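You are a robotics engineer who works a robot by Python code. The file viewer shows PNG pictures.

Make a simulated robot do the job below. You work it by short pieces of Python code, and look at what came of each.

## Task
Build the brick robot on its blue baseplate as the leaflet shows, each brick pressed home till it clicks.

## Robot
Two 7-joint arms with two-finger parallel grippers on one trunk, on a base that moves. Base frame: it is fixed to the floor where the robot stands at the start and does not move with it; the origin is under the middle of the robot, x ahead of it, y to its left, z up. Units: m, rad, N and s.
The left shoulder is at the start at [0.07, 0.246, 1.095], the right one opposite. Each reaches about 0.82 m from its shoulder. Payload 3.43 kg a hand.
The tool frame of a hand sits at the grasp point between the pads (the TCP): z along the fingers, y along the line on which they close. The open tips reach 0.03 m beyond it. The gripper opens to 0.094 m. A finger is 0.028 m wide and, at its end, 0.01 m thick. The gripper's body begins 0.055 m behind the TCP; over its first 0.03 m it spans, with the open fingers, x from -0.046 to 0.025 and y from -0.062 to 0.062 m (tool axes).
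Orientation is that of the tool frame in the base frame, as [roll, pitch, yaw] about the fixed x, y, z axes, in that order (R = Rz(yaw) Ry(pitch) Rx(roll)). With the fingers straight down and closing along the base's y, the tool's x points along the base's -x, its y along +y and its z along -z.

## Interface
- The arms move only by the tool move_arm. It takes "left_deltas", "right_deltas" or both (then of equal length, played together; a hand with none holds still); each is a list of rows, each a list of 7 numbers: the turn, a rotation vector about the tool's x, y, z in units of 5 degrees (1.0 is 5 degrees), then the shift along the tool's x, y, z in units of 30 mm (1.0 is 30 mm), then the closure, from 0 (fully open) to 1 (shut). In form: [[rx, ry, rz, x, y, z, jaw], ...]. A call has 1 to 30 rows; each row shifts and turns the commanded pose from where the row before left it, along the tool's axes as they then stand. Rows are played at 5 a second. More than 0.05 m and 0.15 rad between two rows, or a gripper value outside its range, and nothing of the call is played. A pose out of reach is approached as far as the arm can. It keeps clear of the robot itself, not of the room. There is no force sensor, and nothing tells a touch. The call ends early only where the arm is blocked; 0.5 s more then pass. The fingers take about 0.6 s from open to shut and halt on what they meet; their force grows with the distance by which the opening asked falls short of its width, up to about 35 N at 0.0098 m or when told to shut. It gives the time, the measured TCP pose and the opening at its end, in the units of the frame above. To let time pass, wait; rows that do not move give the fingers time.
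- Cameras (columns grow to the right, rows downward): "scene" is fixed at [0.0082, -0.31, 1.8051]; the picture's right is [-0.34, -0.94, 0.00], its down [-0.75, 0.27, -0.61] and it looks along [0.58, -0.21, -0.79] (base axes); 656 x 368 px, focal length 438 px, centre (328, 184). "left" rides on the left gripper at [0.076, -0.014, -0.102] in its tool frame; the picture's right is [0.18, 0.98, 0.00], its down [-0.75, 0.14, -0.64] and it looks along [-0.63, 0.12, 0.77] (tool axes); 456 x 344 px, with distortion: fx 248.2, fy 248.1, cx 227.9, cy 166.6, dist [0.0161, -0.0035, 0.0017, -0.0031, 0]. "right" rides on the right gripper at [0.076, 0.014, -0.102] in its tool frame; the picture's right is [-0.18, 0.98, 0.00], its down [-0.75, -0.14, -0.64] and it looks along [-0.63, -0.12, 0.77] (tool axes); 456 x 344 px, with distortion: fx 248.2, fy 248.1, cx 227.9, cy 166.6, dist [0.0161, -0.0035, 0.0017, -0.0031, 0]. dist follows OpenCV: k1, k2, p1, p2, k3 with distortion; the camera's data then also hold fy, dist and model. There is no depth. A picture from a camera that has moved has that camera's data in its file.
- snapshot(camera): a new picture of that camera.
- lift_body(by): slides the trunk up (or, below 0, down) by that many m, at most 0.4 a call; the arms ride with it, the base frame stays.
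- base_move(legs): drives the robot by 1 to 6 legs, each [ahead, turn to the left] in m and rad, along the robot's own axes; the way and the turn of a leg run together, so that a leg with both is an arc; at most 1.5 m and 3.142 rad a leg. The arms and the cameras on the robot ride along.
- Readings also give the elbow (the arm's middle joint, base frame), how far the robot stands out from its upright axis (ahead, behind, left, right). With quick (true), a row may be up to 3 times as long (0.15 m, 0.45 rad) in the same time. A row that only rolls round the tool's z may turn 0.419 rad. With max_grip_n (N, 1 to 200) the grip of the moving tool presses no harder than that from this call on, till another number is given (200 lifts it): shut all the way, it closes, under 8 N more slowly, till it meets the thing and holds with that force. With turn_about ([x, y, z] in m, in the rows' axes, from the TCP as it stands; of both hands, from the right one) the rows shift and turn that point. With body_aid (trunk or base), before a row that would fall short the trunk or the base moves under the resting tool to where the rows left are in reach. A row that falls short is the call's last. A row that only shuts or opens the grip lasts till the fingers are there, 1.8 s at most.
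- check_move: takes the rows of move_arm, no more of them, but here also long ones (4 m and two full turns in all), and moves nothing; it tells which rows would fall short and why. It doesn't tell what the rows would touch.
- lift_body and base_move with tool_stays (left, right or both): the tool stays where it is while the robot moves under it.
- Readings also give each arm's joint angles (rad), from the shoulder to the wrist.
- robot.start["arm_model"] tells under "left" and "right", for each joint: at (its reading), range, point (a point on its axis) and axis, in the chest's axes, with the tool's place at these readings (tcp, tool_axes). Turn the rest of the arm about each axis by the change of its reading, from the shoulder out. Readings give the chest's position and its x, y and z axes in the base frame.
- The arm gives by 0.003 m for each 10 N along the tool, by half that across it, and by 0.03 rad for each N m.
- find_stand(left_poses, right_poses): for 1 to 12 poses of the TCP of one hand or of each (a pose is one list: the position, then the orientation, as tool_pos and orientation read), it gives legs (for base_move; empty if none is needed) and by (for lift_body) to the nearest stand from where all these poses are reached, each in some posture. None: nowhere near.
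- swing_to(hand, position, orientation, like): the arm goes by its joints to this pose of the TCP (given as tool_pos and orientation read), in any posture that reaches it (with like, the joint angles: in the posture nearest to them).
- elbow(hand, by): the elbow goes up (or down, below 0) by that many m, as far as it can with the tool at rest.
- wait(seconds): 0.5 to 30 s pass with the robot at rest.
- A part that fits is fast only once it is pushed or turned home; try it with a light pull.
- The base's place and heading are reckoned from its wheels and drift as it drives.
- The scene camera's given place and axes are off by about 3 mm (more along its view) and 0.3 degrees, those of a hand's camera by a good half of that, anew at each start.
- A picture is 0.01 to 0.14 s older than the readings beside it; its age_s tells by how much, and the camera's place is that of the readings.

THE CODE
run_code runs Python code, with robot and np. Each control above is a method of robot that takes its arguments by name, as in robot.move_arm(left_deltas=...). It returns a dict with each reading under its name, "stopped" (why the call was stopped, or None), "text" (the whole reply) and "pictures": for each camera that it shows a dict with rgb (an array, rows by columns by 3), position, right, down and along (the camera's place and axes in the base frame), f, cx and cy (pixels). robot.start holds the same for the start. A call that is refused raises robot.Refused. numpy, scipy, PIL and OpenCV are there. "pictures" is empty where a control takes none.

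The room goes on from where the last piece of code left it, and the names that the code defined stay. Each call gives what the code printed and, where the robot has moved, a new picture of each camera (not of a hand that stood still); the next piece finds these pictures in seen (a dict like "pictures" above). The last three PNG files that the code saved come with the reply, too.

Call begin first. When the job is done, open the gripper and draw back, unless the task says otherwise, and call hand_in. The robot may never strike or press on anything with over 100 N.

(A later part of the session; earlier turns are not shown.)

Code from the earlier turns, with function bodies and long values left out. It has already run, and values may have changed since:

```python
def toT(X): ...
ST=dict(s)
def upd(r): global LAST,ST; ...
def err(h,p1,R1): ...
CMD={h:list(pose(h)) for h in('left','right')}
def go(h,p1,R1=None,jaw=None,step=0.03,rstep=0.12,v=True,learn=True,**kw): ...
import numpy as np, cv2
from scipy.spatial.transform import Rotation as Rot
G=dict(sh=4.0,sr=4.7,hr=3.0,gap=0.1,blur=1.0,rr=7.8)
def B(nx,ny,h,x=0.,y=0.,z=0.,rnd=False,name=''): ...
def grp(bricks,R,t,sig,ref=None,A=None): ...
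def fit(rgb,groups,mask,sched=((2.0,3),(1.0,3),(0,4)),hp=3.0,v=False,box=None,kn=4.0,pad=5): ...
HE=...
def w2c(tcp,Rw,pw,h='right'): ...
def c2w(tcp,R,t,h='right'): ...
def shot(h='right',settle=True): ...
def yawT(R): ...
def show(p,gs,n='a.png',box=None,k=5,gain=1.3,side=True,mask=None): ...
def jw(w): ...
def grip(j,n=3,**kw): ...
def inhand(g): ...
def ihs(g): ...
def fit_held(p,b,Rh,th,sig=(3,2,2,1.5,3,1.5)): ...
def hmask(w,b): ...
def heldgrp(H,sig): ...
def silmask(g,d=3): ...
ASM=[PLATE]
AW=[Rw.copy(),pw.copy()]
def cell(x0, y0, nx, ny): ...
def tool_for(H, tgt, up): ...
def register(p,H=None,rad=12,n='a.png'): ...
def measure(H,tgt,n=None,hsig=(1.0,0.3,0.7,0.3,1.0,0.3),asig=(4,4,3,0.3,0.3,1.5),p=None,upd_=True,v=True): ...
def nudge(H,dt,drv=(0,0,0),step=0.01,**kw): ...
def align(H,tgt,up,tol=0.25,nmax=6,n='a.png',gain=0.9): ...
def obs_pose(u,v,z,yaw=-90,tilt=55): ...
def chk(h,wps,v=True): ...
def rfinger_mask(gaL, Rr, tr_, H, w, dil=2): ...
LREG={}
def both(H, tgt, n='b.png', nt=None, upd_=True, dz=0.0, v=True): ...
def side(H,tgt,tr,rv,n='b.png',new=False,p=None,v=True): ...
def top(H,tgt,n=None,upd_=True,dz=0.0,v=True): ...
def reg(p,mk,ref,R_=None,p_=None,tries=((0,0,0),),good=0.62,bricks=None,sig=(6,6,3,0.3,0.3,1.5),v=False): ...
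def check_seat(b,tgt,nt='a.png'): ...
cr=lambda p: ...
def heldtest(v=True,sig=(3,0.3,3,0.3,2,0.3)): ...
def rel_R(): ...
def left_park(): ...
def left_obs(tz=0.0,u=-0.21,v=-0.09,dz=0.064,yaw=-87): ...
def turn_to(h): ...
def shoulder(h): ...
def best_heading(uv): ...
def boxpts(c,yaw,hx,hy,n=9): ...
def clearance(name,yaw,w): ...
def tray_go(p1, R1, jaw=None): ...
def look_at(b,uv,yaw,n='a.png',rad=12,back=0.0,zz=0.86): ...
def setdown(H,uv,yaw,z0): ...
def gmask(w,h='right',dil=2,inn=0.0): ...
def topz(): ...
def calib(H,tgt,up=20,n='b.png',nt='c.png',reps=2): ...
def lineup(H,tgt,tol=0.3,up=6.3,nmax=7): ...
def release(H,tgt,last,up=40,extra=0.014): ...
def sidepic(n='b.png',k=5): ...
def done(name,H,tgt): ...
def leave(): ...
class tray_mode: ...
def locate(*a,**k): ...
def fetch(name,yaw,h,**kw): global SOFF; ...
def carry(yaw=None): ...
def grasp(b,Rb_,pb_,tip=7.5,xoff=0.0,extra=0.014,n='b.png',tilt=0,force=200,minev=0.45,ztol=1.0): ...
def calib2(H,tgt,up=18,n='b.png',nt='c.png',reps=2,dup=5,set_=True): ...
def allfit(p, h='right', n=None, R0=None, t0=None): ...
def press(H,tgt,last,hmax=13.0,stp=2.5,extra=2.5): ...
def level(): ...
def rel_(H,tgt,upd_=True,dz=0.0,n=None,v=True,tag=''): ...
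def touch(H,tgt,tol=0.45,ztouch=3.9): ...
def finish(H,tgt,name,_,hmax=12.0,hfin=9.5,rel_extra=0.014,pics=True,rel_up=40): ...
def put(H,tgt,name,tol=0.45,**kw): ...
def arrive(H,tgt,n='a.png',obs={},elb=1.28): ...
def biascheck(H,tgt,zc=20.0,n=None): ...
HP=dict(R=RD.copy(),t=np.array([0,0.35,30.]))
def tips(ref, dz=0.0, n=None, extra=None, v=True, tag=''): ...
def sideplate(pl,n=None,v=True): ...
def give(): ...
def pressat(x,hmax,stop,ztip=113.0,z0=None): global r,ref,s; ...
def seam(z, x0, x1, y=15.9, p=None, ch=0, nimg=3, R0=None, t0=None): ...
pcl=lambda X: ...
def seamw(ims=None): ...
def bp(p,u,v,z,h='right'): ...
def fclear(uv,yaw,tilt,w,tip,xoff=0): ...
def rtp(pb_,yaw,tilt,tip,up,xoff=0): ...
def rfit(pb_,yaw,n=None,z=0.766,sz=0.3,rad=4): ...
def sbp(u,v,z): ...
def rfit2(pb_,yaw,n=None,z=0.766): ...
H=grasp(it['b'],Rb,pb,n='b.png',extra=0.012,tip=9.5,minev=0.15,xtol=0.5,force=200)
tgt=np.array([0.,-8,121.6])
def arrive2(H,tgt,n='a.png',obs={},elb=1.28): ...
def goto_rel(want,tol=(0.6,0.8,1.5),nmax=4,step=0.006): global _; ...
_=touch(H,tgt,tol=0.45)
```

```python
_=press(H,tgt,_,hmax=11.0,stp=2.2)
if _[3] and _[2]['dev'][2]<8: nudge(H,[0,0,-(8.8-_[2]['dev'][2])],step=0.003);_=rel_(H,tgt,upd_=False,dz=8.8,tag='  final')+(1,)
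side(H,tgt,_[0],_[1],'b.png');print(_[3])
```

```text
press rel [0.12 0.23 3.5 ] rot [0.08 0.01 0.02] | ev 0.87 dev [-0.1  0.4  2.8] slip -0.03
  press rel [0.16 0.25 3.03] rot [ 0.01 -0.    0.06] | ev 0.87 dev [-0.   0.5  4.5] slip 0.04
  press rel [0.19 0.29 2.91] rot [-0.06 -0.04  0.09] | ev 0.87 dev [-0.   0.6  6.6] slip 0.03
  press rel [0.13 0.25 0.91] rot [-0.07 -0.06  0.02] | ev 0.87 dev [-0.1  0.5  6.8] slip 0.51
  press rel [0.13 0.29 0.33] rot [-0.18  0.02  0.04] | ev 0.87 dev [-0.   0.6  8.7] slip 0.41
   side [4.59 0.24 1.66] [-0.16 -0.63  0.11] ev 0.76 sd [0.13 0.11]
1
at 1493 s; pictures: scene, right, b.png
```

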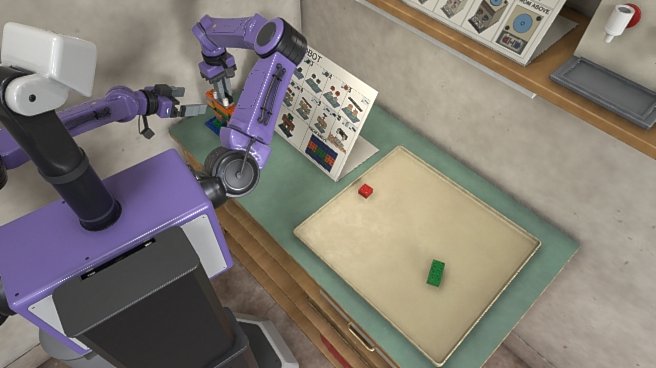

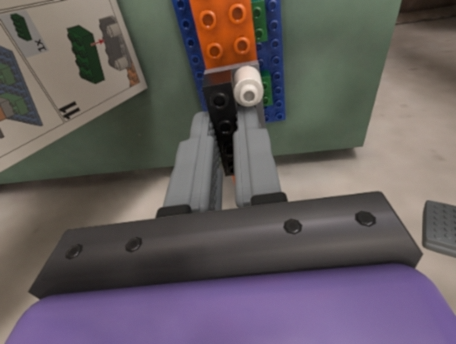

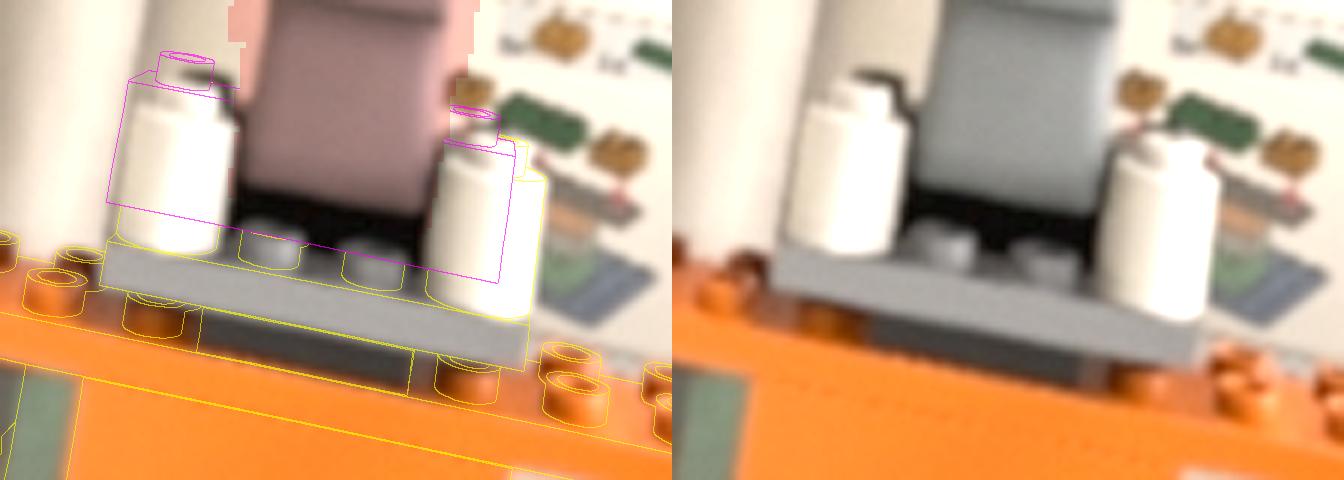

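```python
nudge(H,[0,0,-2.0],step=0.003);_=rel_(H,tgt,upd_=False,dz=10.6,tag='  final')
d=_[2]['dev'];nudge(H,[0.5*d[0],0.7*d[1],max(d[2]-0.8,0)],step=0.005);upd(robot.wait(seconds=0.5));rel_(H,tgt,upd_=False,dz=0.8,tag='  eased')
grip(jw(0.021),3);p=shot();print(err('right',*CMD['right'])[0]);sidepic('c.png',k=4)
for w_ in (0.028,0.036,0.044,0.052,0.060): grip(jw(w_),1)
grip(jw(0.060),2);nudge(H,[0,0,42],step=0.012)
check_seat(H['b'],tgt,'a.png');sidepic(k=4);done('k14',H,tgt)
```

```text
final rel [0.12 0.29 0.25] rot [-0.19  0.02  0.05] | ev 0.87 dev [-0.   0.6 10.7] slip 0.22
  eased rel [0.16 0.29 0.1 ] rot [0.07 0.13 0.09] | ev 0.87 dev [0.1 0.1 0.6] slip 0.2
[0.5532 1.4922 0.9586]
seat: rel [-0.03 -0.03  0.62] -> z if x=0: 0.56 rot [-0.01  0.03  0.01] ev 0.8
at 1502 s; pictures: scene, right, c.png, a.png, b.png
```

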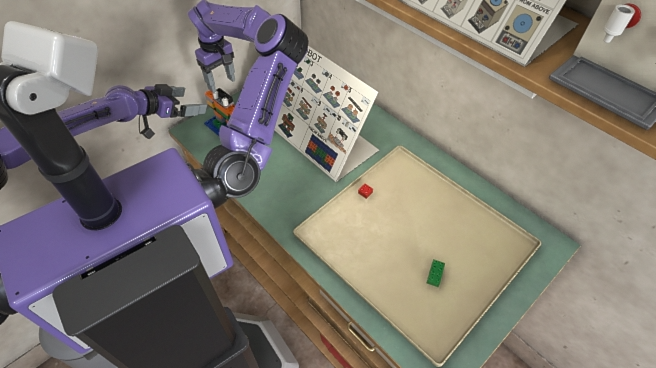

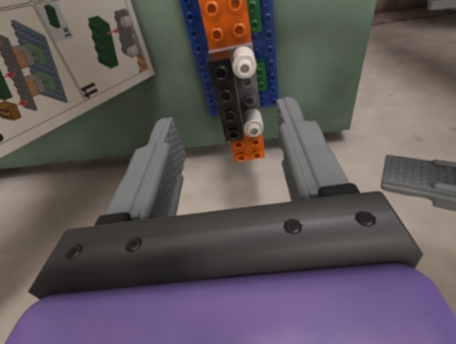

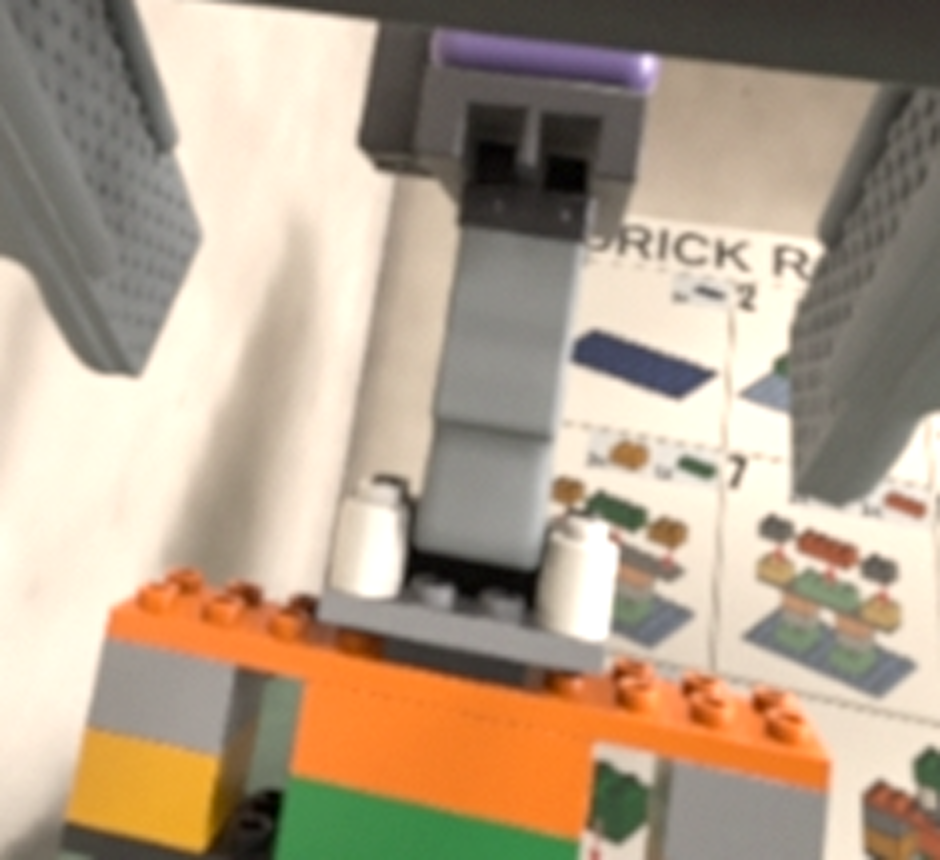

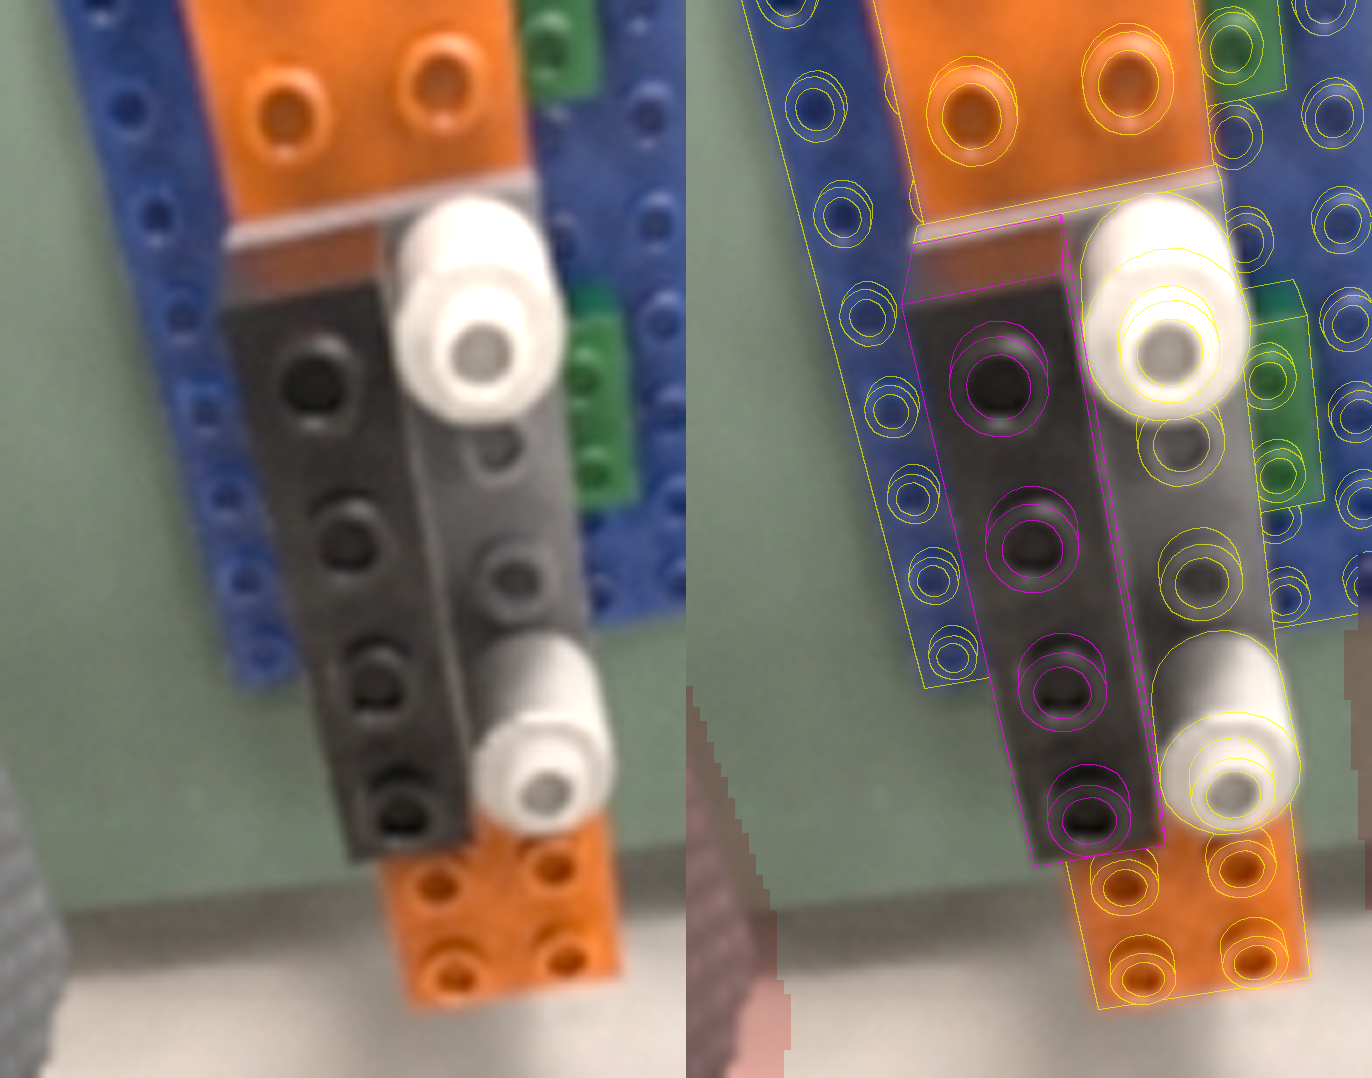

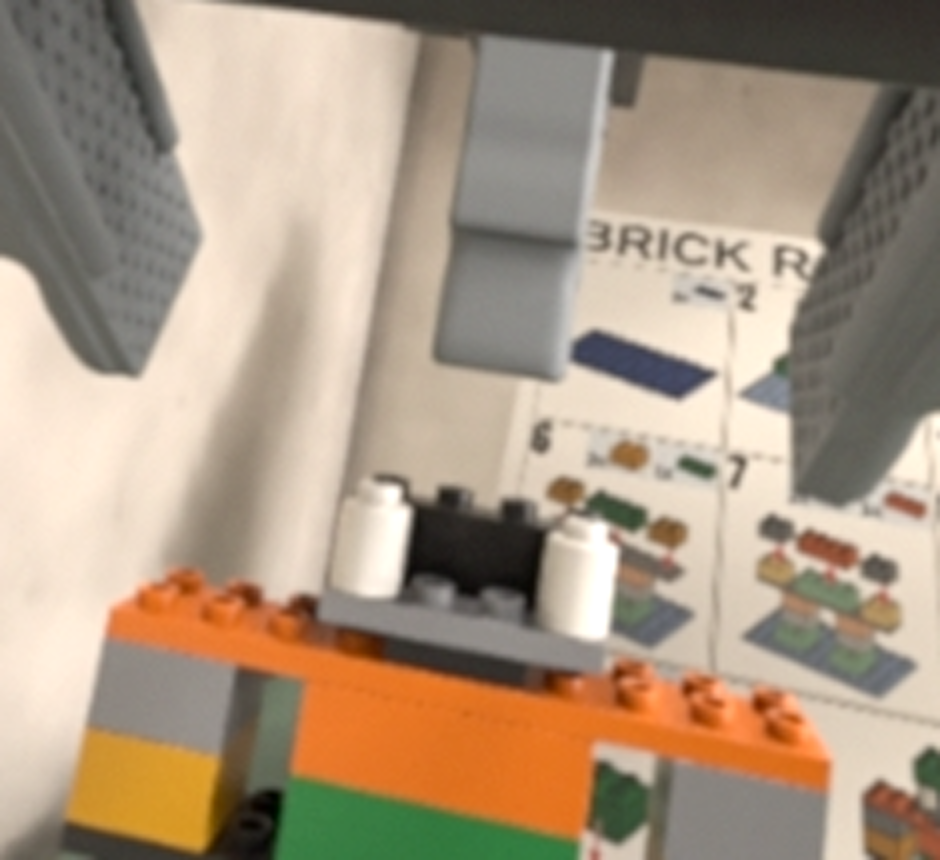

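```python
leave()
H=fetch('g24a',115,-62,n='b.png',extra=0.012,tip=7.5)
```

```text
left T [-0.201 -0.258  1.   ] err [1.1 1.3 0. ] [-0.02 -0.06  0.26] elbow [-0.28 -0.75  1.16] q [ 1.89  0.84  1.23  2.18 -1.13 -0.39 -0.16]
base [-0.617 -0.341] hd -62.5
right T [-0.97   0.204  0.86 ] err [-1.  -0.5  0.9] [ 0.01  0.07 -0.  ] elbow [-1.09 -0.11  1.04] q [ 2.04  2.    1.12  1.92  0.73  1.98 -0.65]
seen [-0.9675  0.207   0.7653] yaw 114.8 ev 0.83 shift [0.003  0.0031]
before grip [ 0.24  0.91 36.94] [ 0.21  0.37 -0.27] ev 0.63 T [-0.9686  0.2072  0.7655]
held [-0.09  0.4  37.37] [0.13 0.01 0.01] ev 0.74 w 0.0306
at 1527 s; pictures: scene, right, left, a.png, b.png
```

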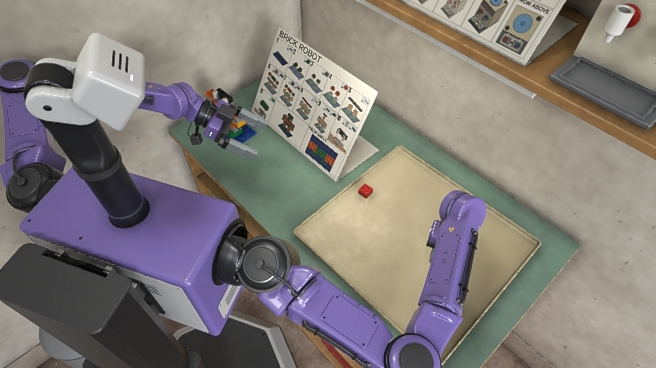

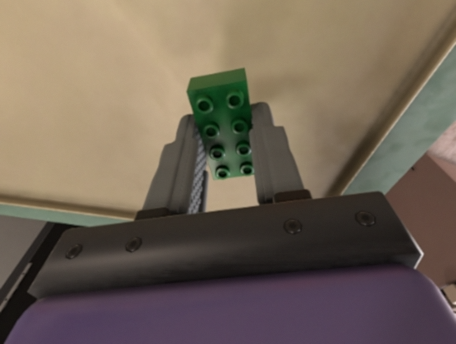

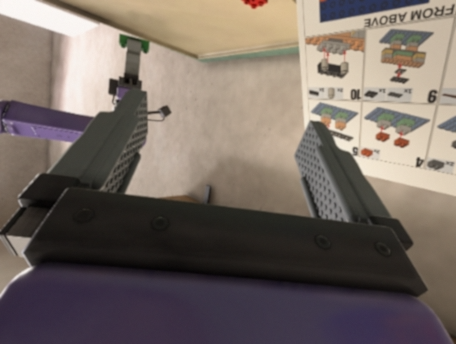

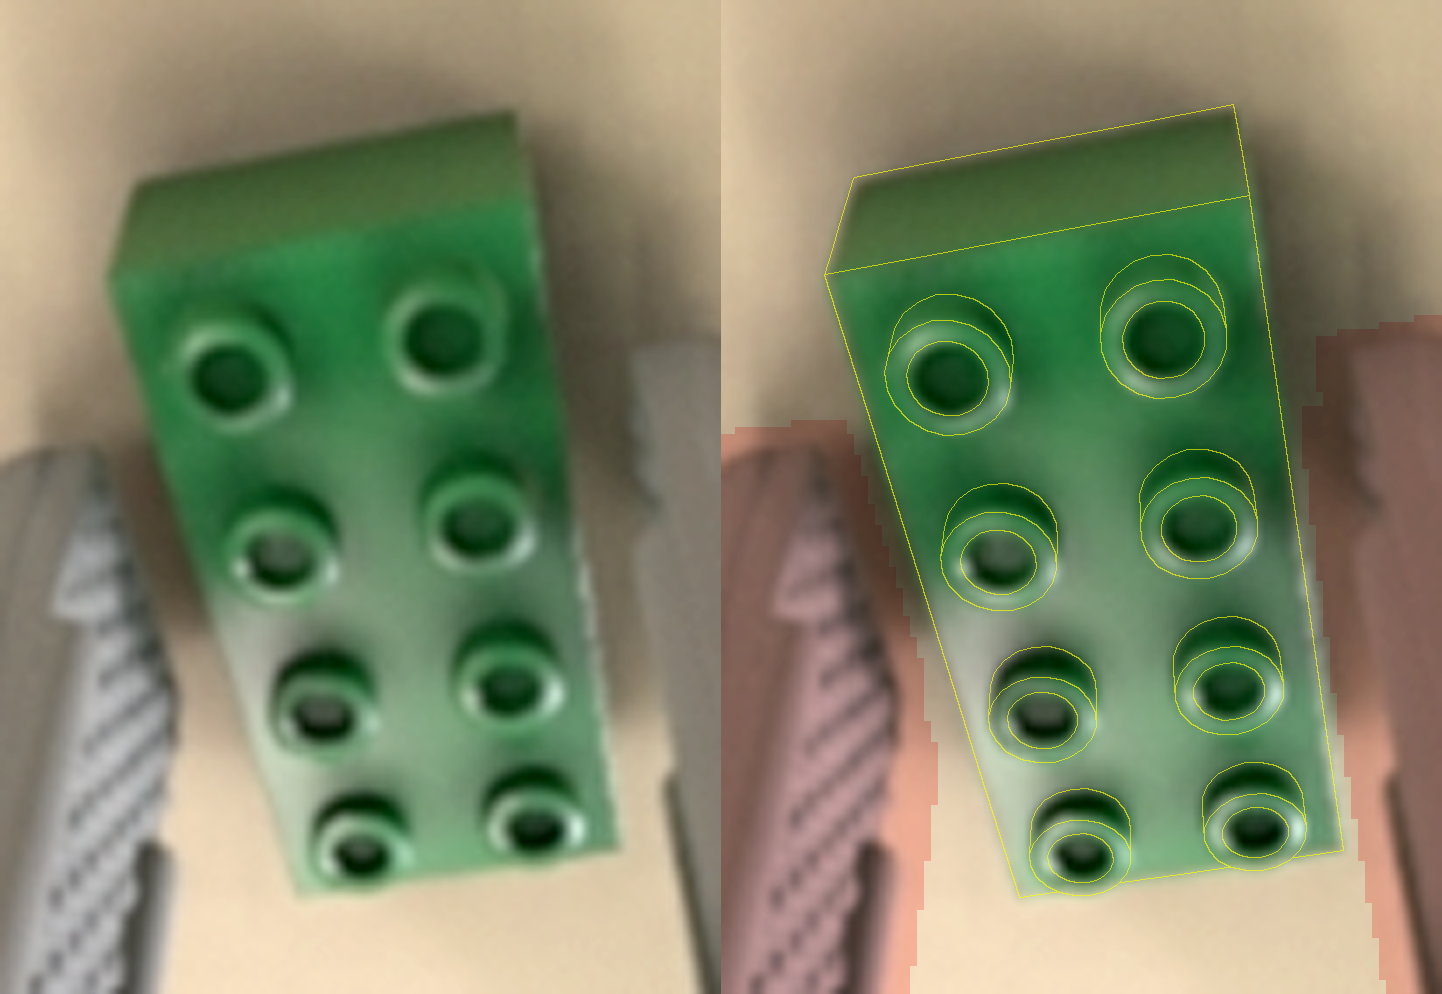

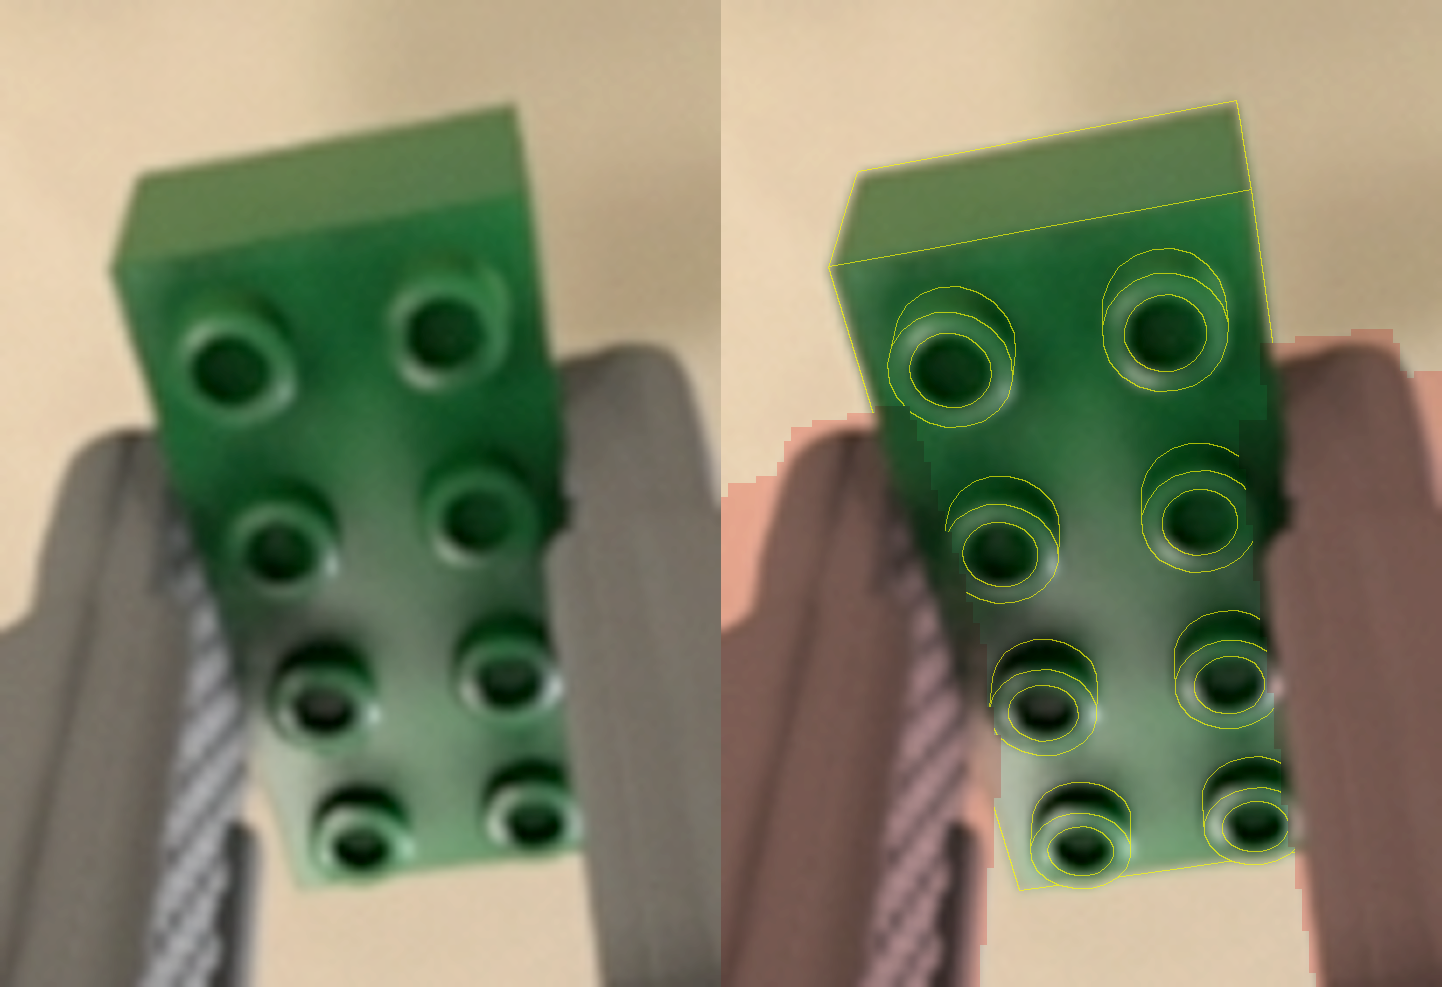

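```python
tgt=np.array([0.,0,140.8]);H['good']=0.78
carry();turn_to(-9)
arrive2(H,tgt,n='a.png',obs=dict(dz=0.04,u=-0.2))
go('right',*tool_for(H,tgt,35),v=False)
calib(H,tgt)
```

```text
right T [-0.788  0.154  1.   ] err [1.4 0.3 0.6] [ 0.17 -0.35  0.19] elbow [-1.06 -0.02  1.08] q [2.65 1.66 0.83 2.21 0.8  2.4  2.68]
base [-0.618 -0.342] hd -10.3
right T [-0.196  0.136  1.001] err [0.7 1.6 0.2] [-0.15 -0.06 -0.06] elbow [-0.52  0.13  1.27] q [2.73 0.8  0.23 1.66 1.82 1.51 2.72]
reg shift [-2.5 -4.9  1.3] T [-0.17   0.138  0.77 ] yaw 2.25 ev 0.86
left T [-0.174  0.023  0.965] err [ 1.7 -1.1  1.4] [-0.    0.15  0.02] elbow [-0.24 -0.46  1.13] q [ 1.72 -0.12  1.3   1.24 -1.13 -0.35 -0.03]
 rel [ 0.83  0.15 20.36] rot [ 0.05 -0.01  0.03] | ev 0.85 dev [0.9 0.2 0.4] slip 0
calib: inhand [-0.48  0.39 38.4 ] [ 0.13  0.02 -0.01] ev 0.75 | top [ 1.22  0.15 19.33] [ 0.05 -0.    0.05] side [ 1.11  0.2  21.83] -0.04 ev 0.76 lam -1.87 res [1.03 0.63]
 rel [ 0.18  0.29 13.61] rot [ 0.06 -0.03 -0.02] | ev 0.86 dev [-0.6  0.5 -0.5] slip 0
calib: inhand [-0.54  0.37 38.48] [ 0.13 -0.03  0.02] ev 0.74 | top [ 0.63  0.27 12.5 ] [ 0.06 -0.07 -0.02] side [ 0.47  0.46 14.61] -0.7 ev 0.76 lam -1.61 res [0.82 0.5 ]
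in-hand [ 0.34  0.54 37.05]
at 1548 s; pictures: scene, right, left, a.png, b.png, c.png
```

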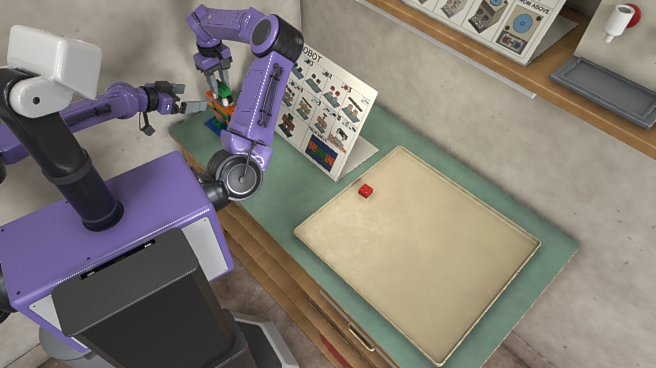

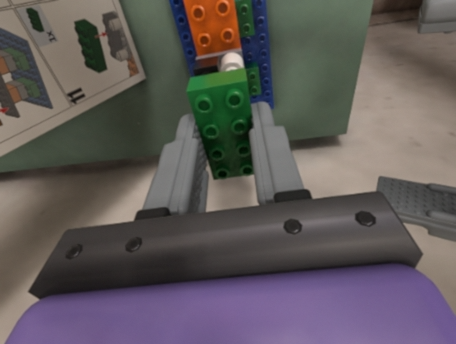

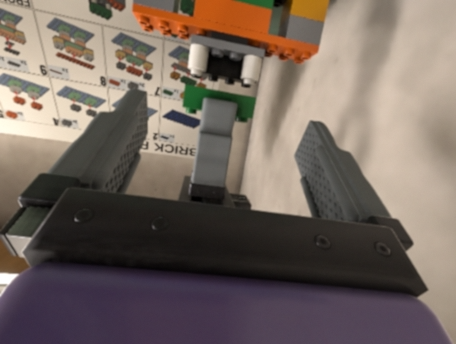

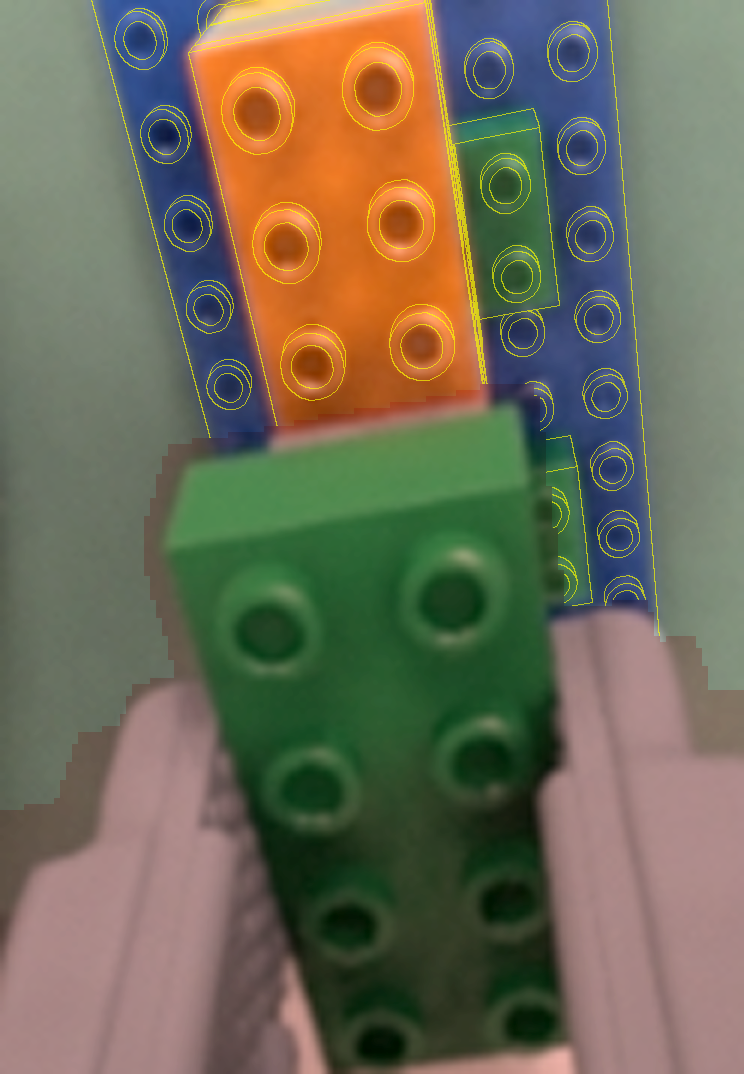

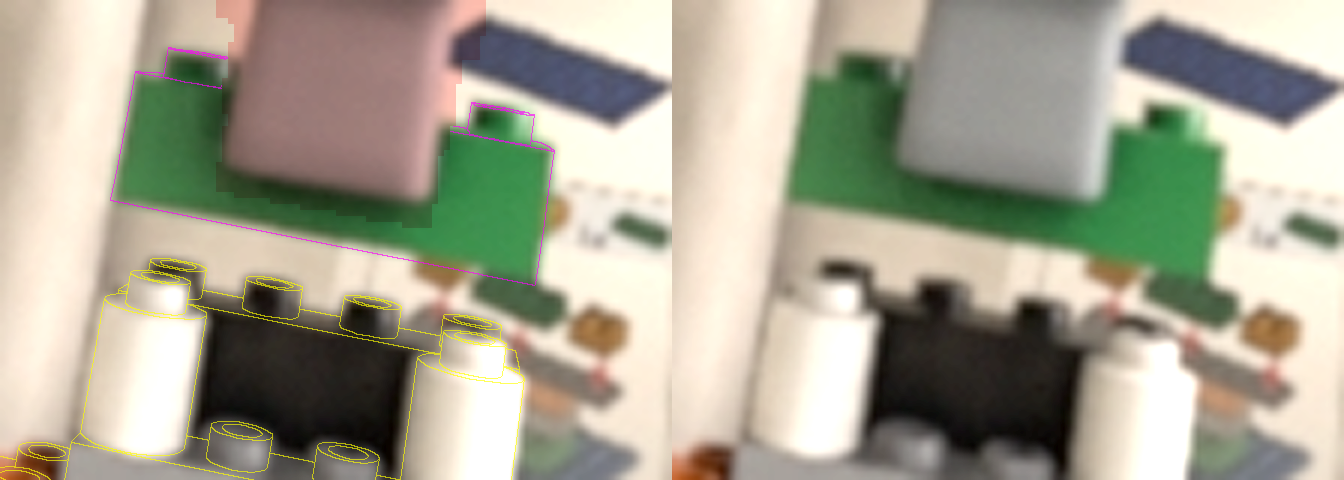

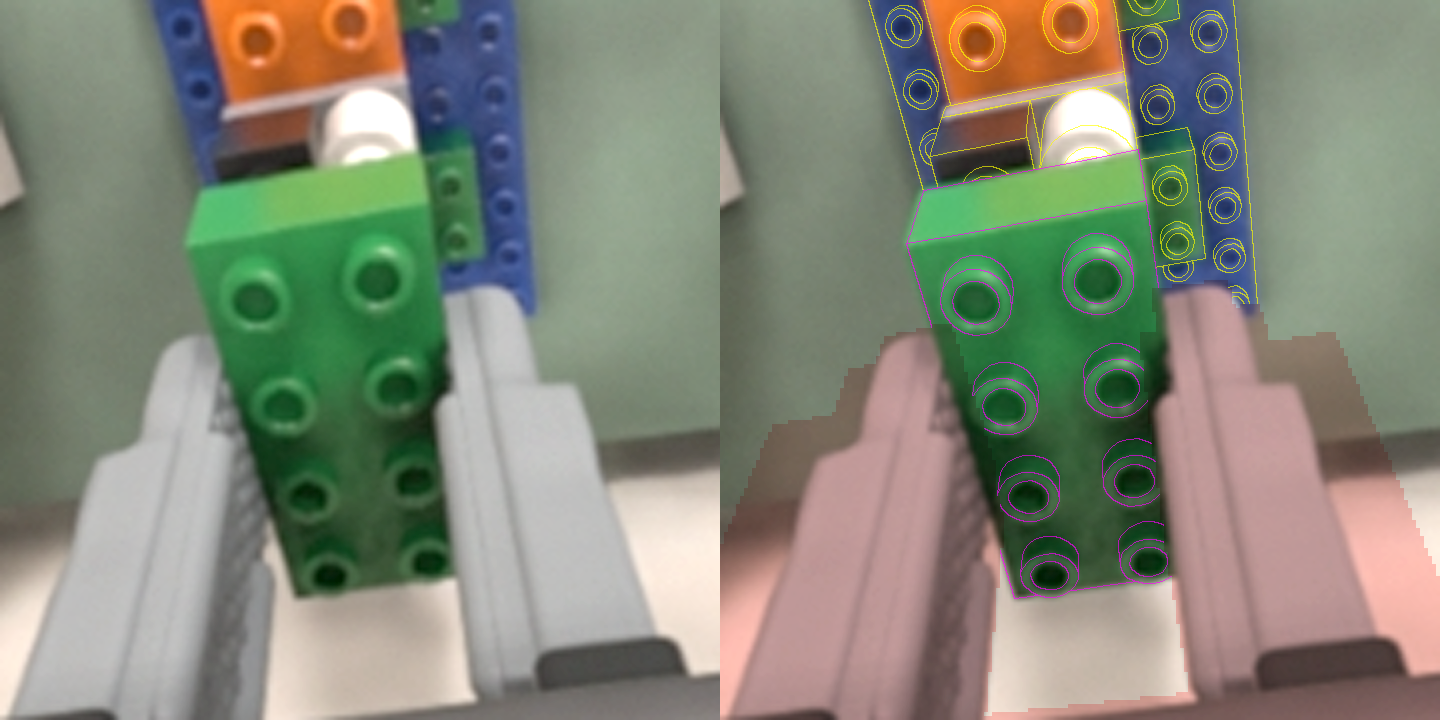

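```python
H['t']=np.array([0.15,0.52,37.1]);H['good']=0.77
_=lineup(H,tgt,tol=0.45,nmax=5,up=6.4)
_=touch(H,tgt,tol=0.4)
side(H,tgt,_[0],_[1],'b.png');
```

```text
al rel [-0.8   0.12  7.27] rot [ 0.05 -0.01 -0.02] | ev 0.85 dev [-0.8  0.1  0.5] slip -0.03
  al rel [-0.77  0.15  7.38] rot [ 0.05 -0.02  0.04] | ev 0.86 dev [-0.6  0.1  0.8] slip -0.02
  al rel [-0.03 -0.78  7.2 ] rot [ 0.03 -0.03  0.02] | ev 0.86 dev [ 0.2 -0.8  0.6] slip -0.03
  al rel [-0.54 -0.31  5.61] rot [ 0.04 -0.01  0.05] | ev 0.85 dev [-0.5 -0.1 -1. ] slip -0.02
  al rel [0.19 0.07 6.71] rot [ 0.05 -0.02 -0.01] | ev 0.86 dev [0.3 0.1 0.5] slip -0.01
  touch rel [0.01 0.05 4.49] rot [ 0.05 -0.02  0.07] | ev 0.87 dev [-0.2  0.  -0.1] slip -0.03
  touch rel [ 0.09 -0.25  3.18] rot [ 0.06 -0.02  0.02] | ev 0.86 dev [-0.1 -0.3  0.2] slip -0.02
   side [ 0.25 -0.38  3.69] [0.15 0.24 0.09] ev 0.75 sd [0.12 0.08]
at 1556 s; pictures: scene, right, b.png
```

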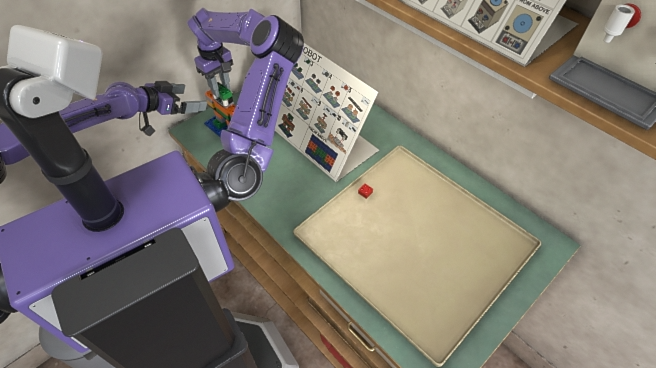

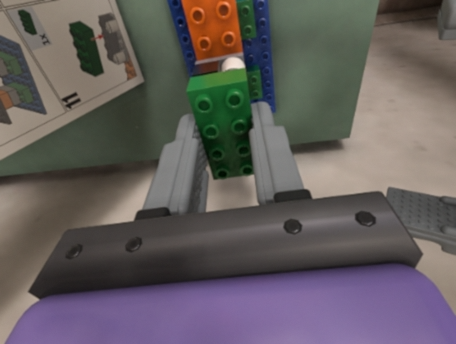

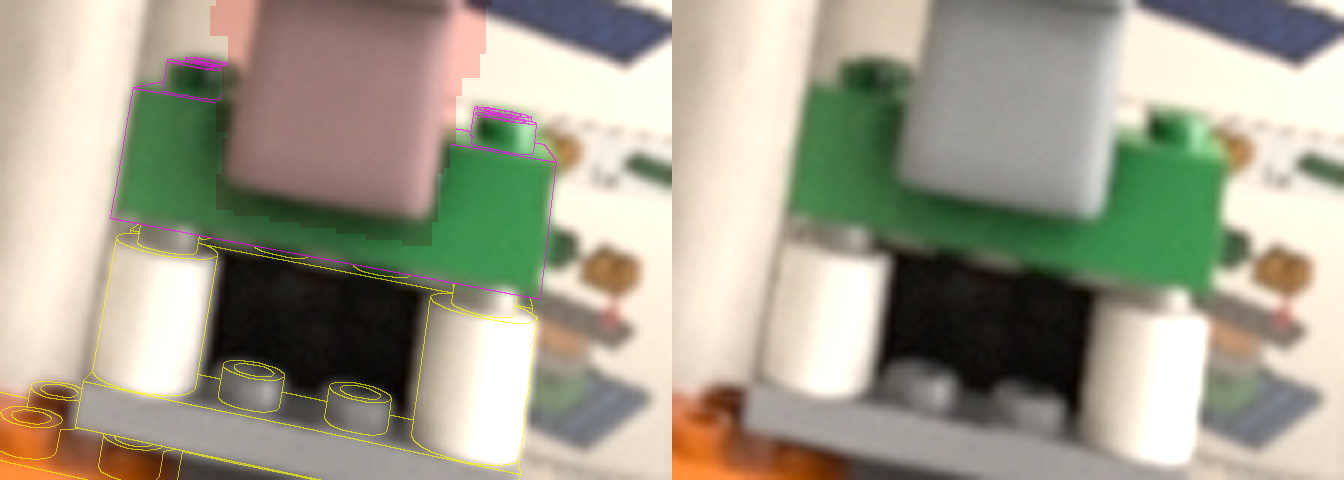

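```python
_=finish(H,tgt,'g24a',_,hmax=15,hfin=13);print(_ is True)
```

```text
press rel [ 0.1  -0.03  2.66] rot [-0.02 -0.05 -0.01] | ev 0.87 dev [-0.1 -0.   2.2] slip -0.02
  press rel [ 0.16 -0.07  2.14] rot [-0.06 -0.14 -0.02] | ev 0.87 dev [-0.1 -0.   4.1] slip -0.01
  press rel [ 0.21 -0.03  1.87] rot [-0.17 -0.21 -0.1 ] | ev 0.86 dev [-0.1  0.1  6.4] slip -0.03
  press rel [ 0.22  0.01 -0.31] rot [-0.14 -0.28 -0.04] | ev 0.86 dev [-0.1  0.1  6.7] slip -0.01
  press rel [ 0.24  0.   -0.53] rot [-0.18 -0.31 -0.05] | ev 0.86 dev [-0.1  0.1  9. ] slip -0.02
  final rel [ 0.2   0.06 -1.07] rot [-0.3  -0.15 -0.03] | ev 0.87 dev [-0.   0.2 12.5] slip 0.03
   side [ 0.24  0.2  -0.38] [-0.44  0.2   0.04] ev 0.74 sd [0.12 0.07]
seat: rel [ 0.    0.05 -0.75] -> z if x=0: -0.75 rot [-0.03 -0.17 -0.05] ev 0.81
True
at 1567 s; pictures: scene, right, a.png, b.png
```

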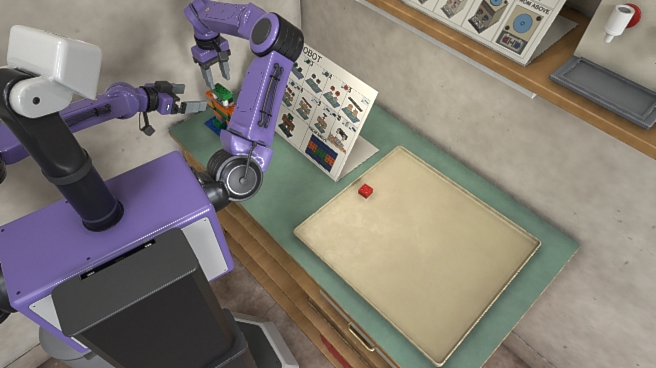

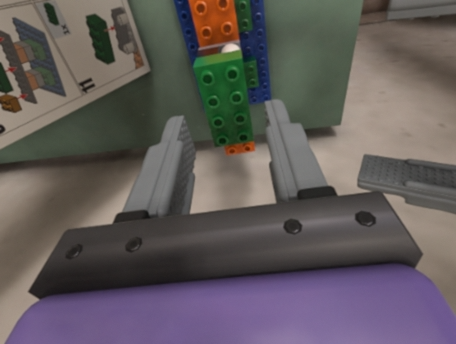

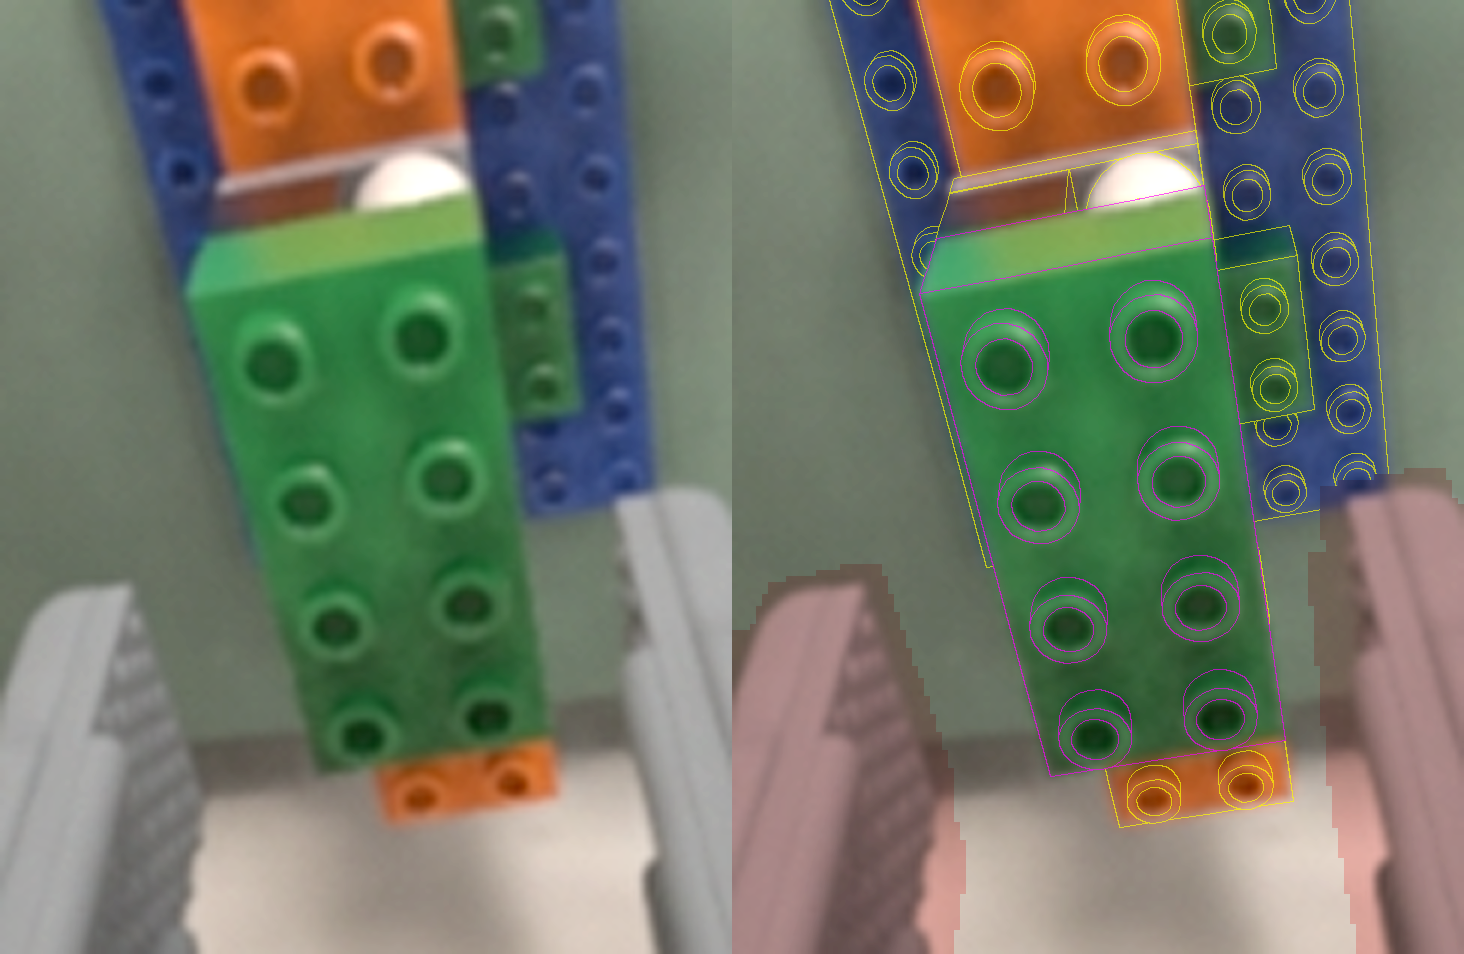

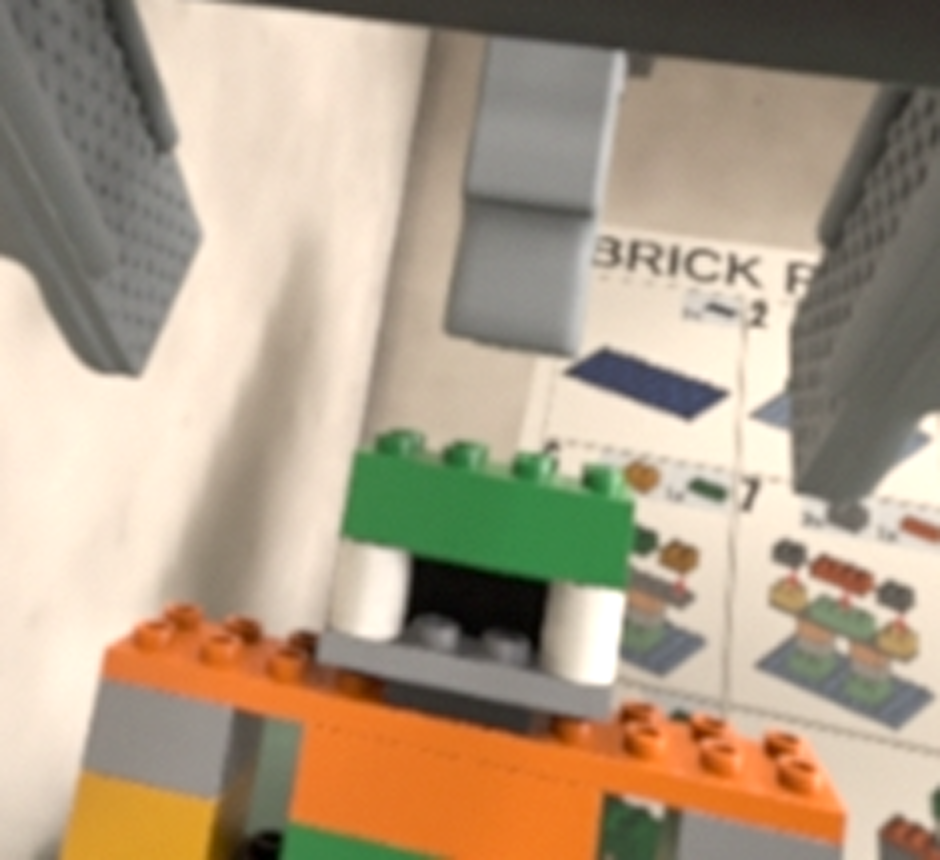

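```python
HEAD=[b for b in ASM if b['z']>115];LOW=[b for b in ASM if b['z']<115];print([(b['name'],b['z']) for b in HEAD])
def tips2(ref,dz=0.0,tag=''):
    p=shot();level();p['cmd']=(p['cmd'][0],p['est'][1]);mk=gmask(p['w'],dil=2)
    g0=grp(HEAD,*w2c(p['cmd'],AW[0],AW[1]-[0,0,dz/1000]),[0]*6);m2=mk&silmask(g0,5)
    ga,o=reg(p,m2,ref,p_=AW[1]-[0,0,dz/1000],tries=((0,0,0),(0,0,2.5),(0,0,-2.5)),good=0.78,sig=(4,4,3,0.03,0.03,1.5));o=fit(p['rgb'],[ga],m2,sched=((0,6),))
    tc=HE['right'][0].T@(HP['t']-HE['right'][1]);tp=ga['R'].T@(tc-ga['t'])
    aw=c2w(p['cmd'],ga['R'],ga['t']);dev=AW[0].T@((AW[1]+AW[0]@ref/1000)-(aw[1]+aw[0]@ref/1000))*1000
    print(tag,'tips',tp.round(2),'dev',dev.round(1),'ev',round(o['ev'],2),end=' ');return tp,dev,aw
def sidez(names):
    p=shot('left',settle=False);mk=gmask(0.094,'left',4);bl=G['blur'];G['blur']=0.95
    try:
        R0,t0=LREG['R'],LREG['t'];top=[b for b in ASM if b['name'] in names];rest=[b for b in ASM if b['name'] not in names];c=np.array([0,0,top[0]['z']])
        mk=mk&silmask(grp([dict(B(2,2,60.),x=0.,y=0.,z=160.5)],R0,t0,[0]*6),3)
        ga=grp(ASM,R0,t0,(3,3,3,0.3,0.3,0.3),ref=c);fit(p['rgb'],[ga],mk,sched=((2.5,3),(1.0,3),(0,2)))
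        gp=grp(top,ga['R'],ga['t'],(0.5,0.02,2,0.05,1.0,0.05),A=ga['R'],ref=c);ga=grp(rest,ga['R'],ga['t'],(1,0.3,1,0.1,0.2,0.1),ref=c)
        o=fit(p['rgb'],[ga,gp],mk,sched=((1.0,3),(0,5)));LREG.update(R=ga['R'],t=ga['t'])
    finally: G['blur']=bl
    t2=ga['R'].T@(gp['R']@c+gp['t']-ga['t'])-c;r2=Rot.from_matrix(ga['R'].T@gp['R']).as_rotvec(degrees=True)
    print('| side',t2.round(2),round(r2[1],2),'ev',round(o['ev'],2));return t2
grip(jw(0.006),4);ref=np.array([0.,0,163.])
go('right',*tool_for(HP,ref,10),learn=False,v=False,step=0.015);r=tips2(ref);AW[0],AW[1]=r[2];sidez(['g24a'])
go('right',*tool_for(HP,ref,3),learn=False,v=False,step=0.006);r=tips2(ref);AW[0],AW[1]=r[2];sidez(['g24a'])
assert max(abs(r[0][:2]))<2.0
for i in range(9):
    held=max(r[1][2],0)
    if held>15: break
    nudge(HP,[0,0,-3],step=0.003)
    if LAST.get('bad'): print('bad');break
    r=tips2(ref,dz=held+2.8*(i>0));sidez(['g24a'])
nudge(HP,[0,0,max(r[1][2],0)+8],step=0.006);r=tips2(ref);sidez(['g24a'])
nudge(HP,[0,0,30]);sidepic(k=4);
```

```text
[('gr24', 115.2), ('wA', 121.6), ('wB', 121.6), ('k14', 121.6), ('g24a', 140.8)]
 tips [  1.15   0.85 173.07] dev [0.  0.8 0.1] ev 0.87 | side [ 0.41 -0.12 -0.2 ] 0.35 ev 0.75
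 tips [  0.18   0.37 166.43] dev [-0.1  0.1  0.4] ev 0.87 | side [ 0.3 -0.  -0.2] 0.22 ev 0.75
 tips [ -0.52  -0.87 164.26] dev [-0.9 -1.4  0.8] ev 0.87 | side [ 0.33  0.03 -0.16] 0.28 ev 0.75
 tips [ -0.46  -0.97 163.01] dev [-0.8 -1.4  2.6] ev 0.88 | side [ 0.32 -0.26 -0.21] 0.43 ev 0.75
 tips [ -0.5   -0.84 163.21] dev [-0.9 -1.3  5.8] ev 0.87 | side [ 0.35 -0.12 -0.27] 0.26 ev 0.75
 tips [ -0.49  -0.84 163.27] dev [-0.9 -1.3  8.8] ev 0.88 | side [ 0.24 -0.01 -0.16] 0.26 ev 0.74
 tips [ -0.43  -0.87 162.99] dev [-0.9 -1.2 11.6] ev 0.87 | side [ 0.27 -0.09 -0.23] 0.31 ev 0.75
 tips [ -0.34  -0.77 162.85] dev [-0.8 -1.1 14.4] ev 0.87 | side [ 0.42 -0.24 -0.38] 0.33 ev 0.74
 tips [ -0.29  -0.83 162.59] dev [-0.7 -1.1 17.2] ev 0.86 | side [ 0.39 -0.29 -0.42] 0.0 ev 0.74
 tips [ -0.76  -0.6  172.88] dev [-1.1 -1.1  2.3] ev 0.86 | side [ 0.36 -0.24 -0.22] 0.74 ev 0.74
at 1582 s; pictures: scene, right, b.png
```

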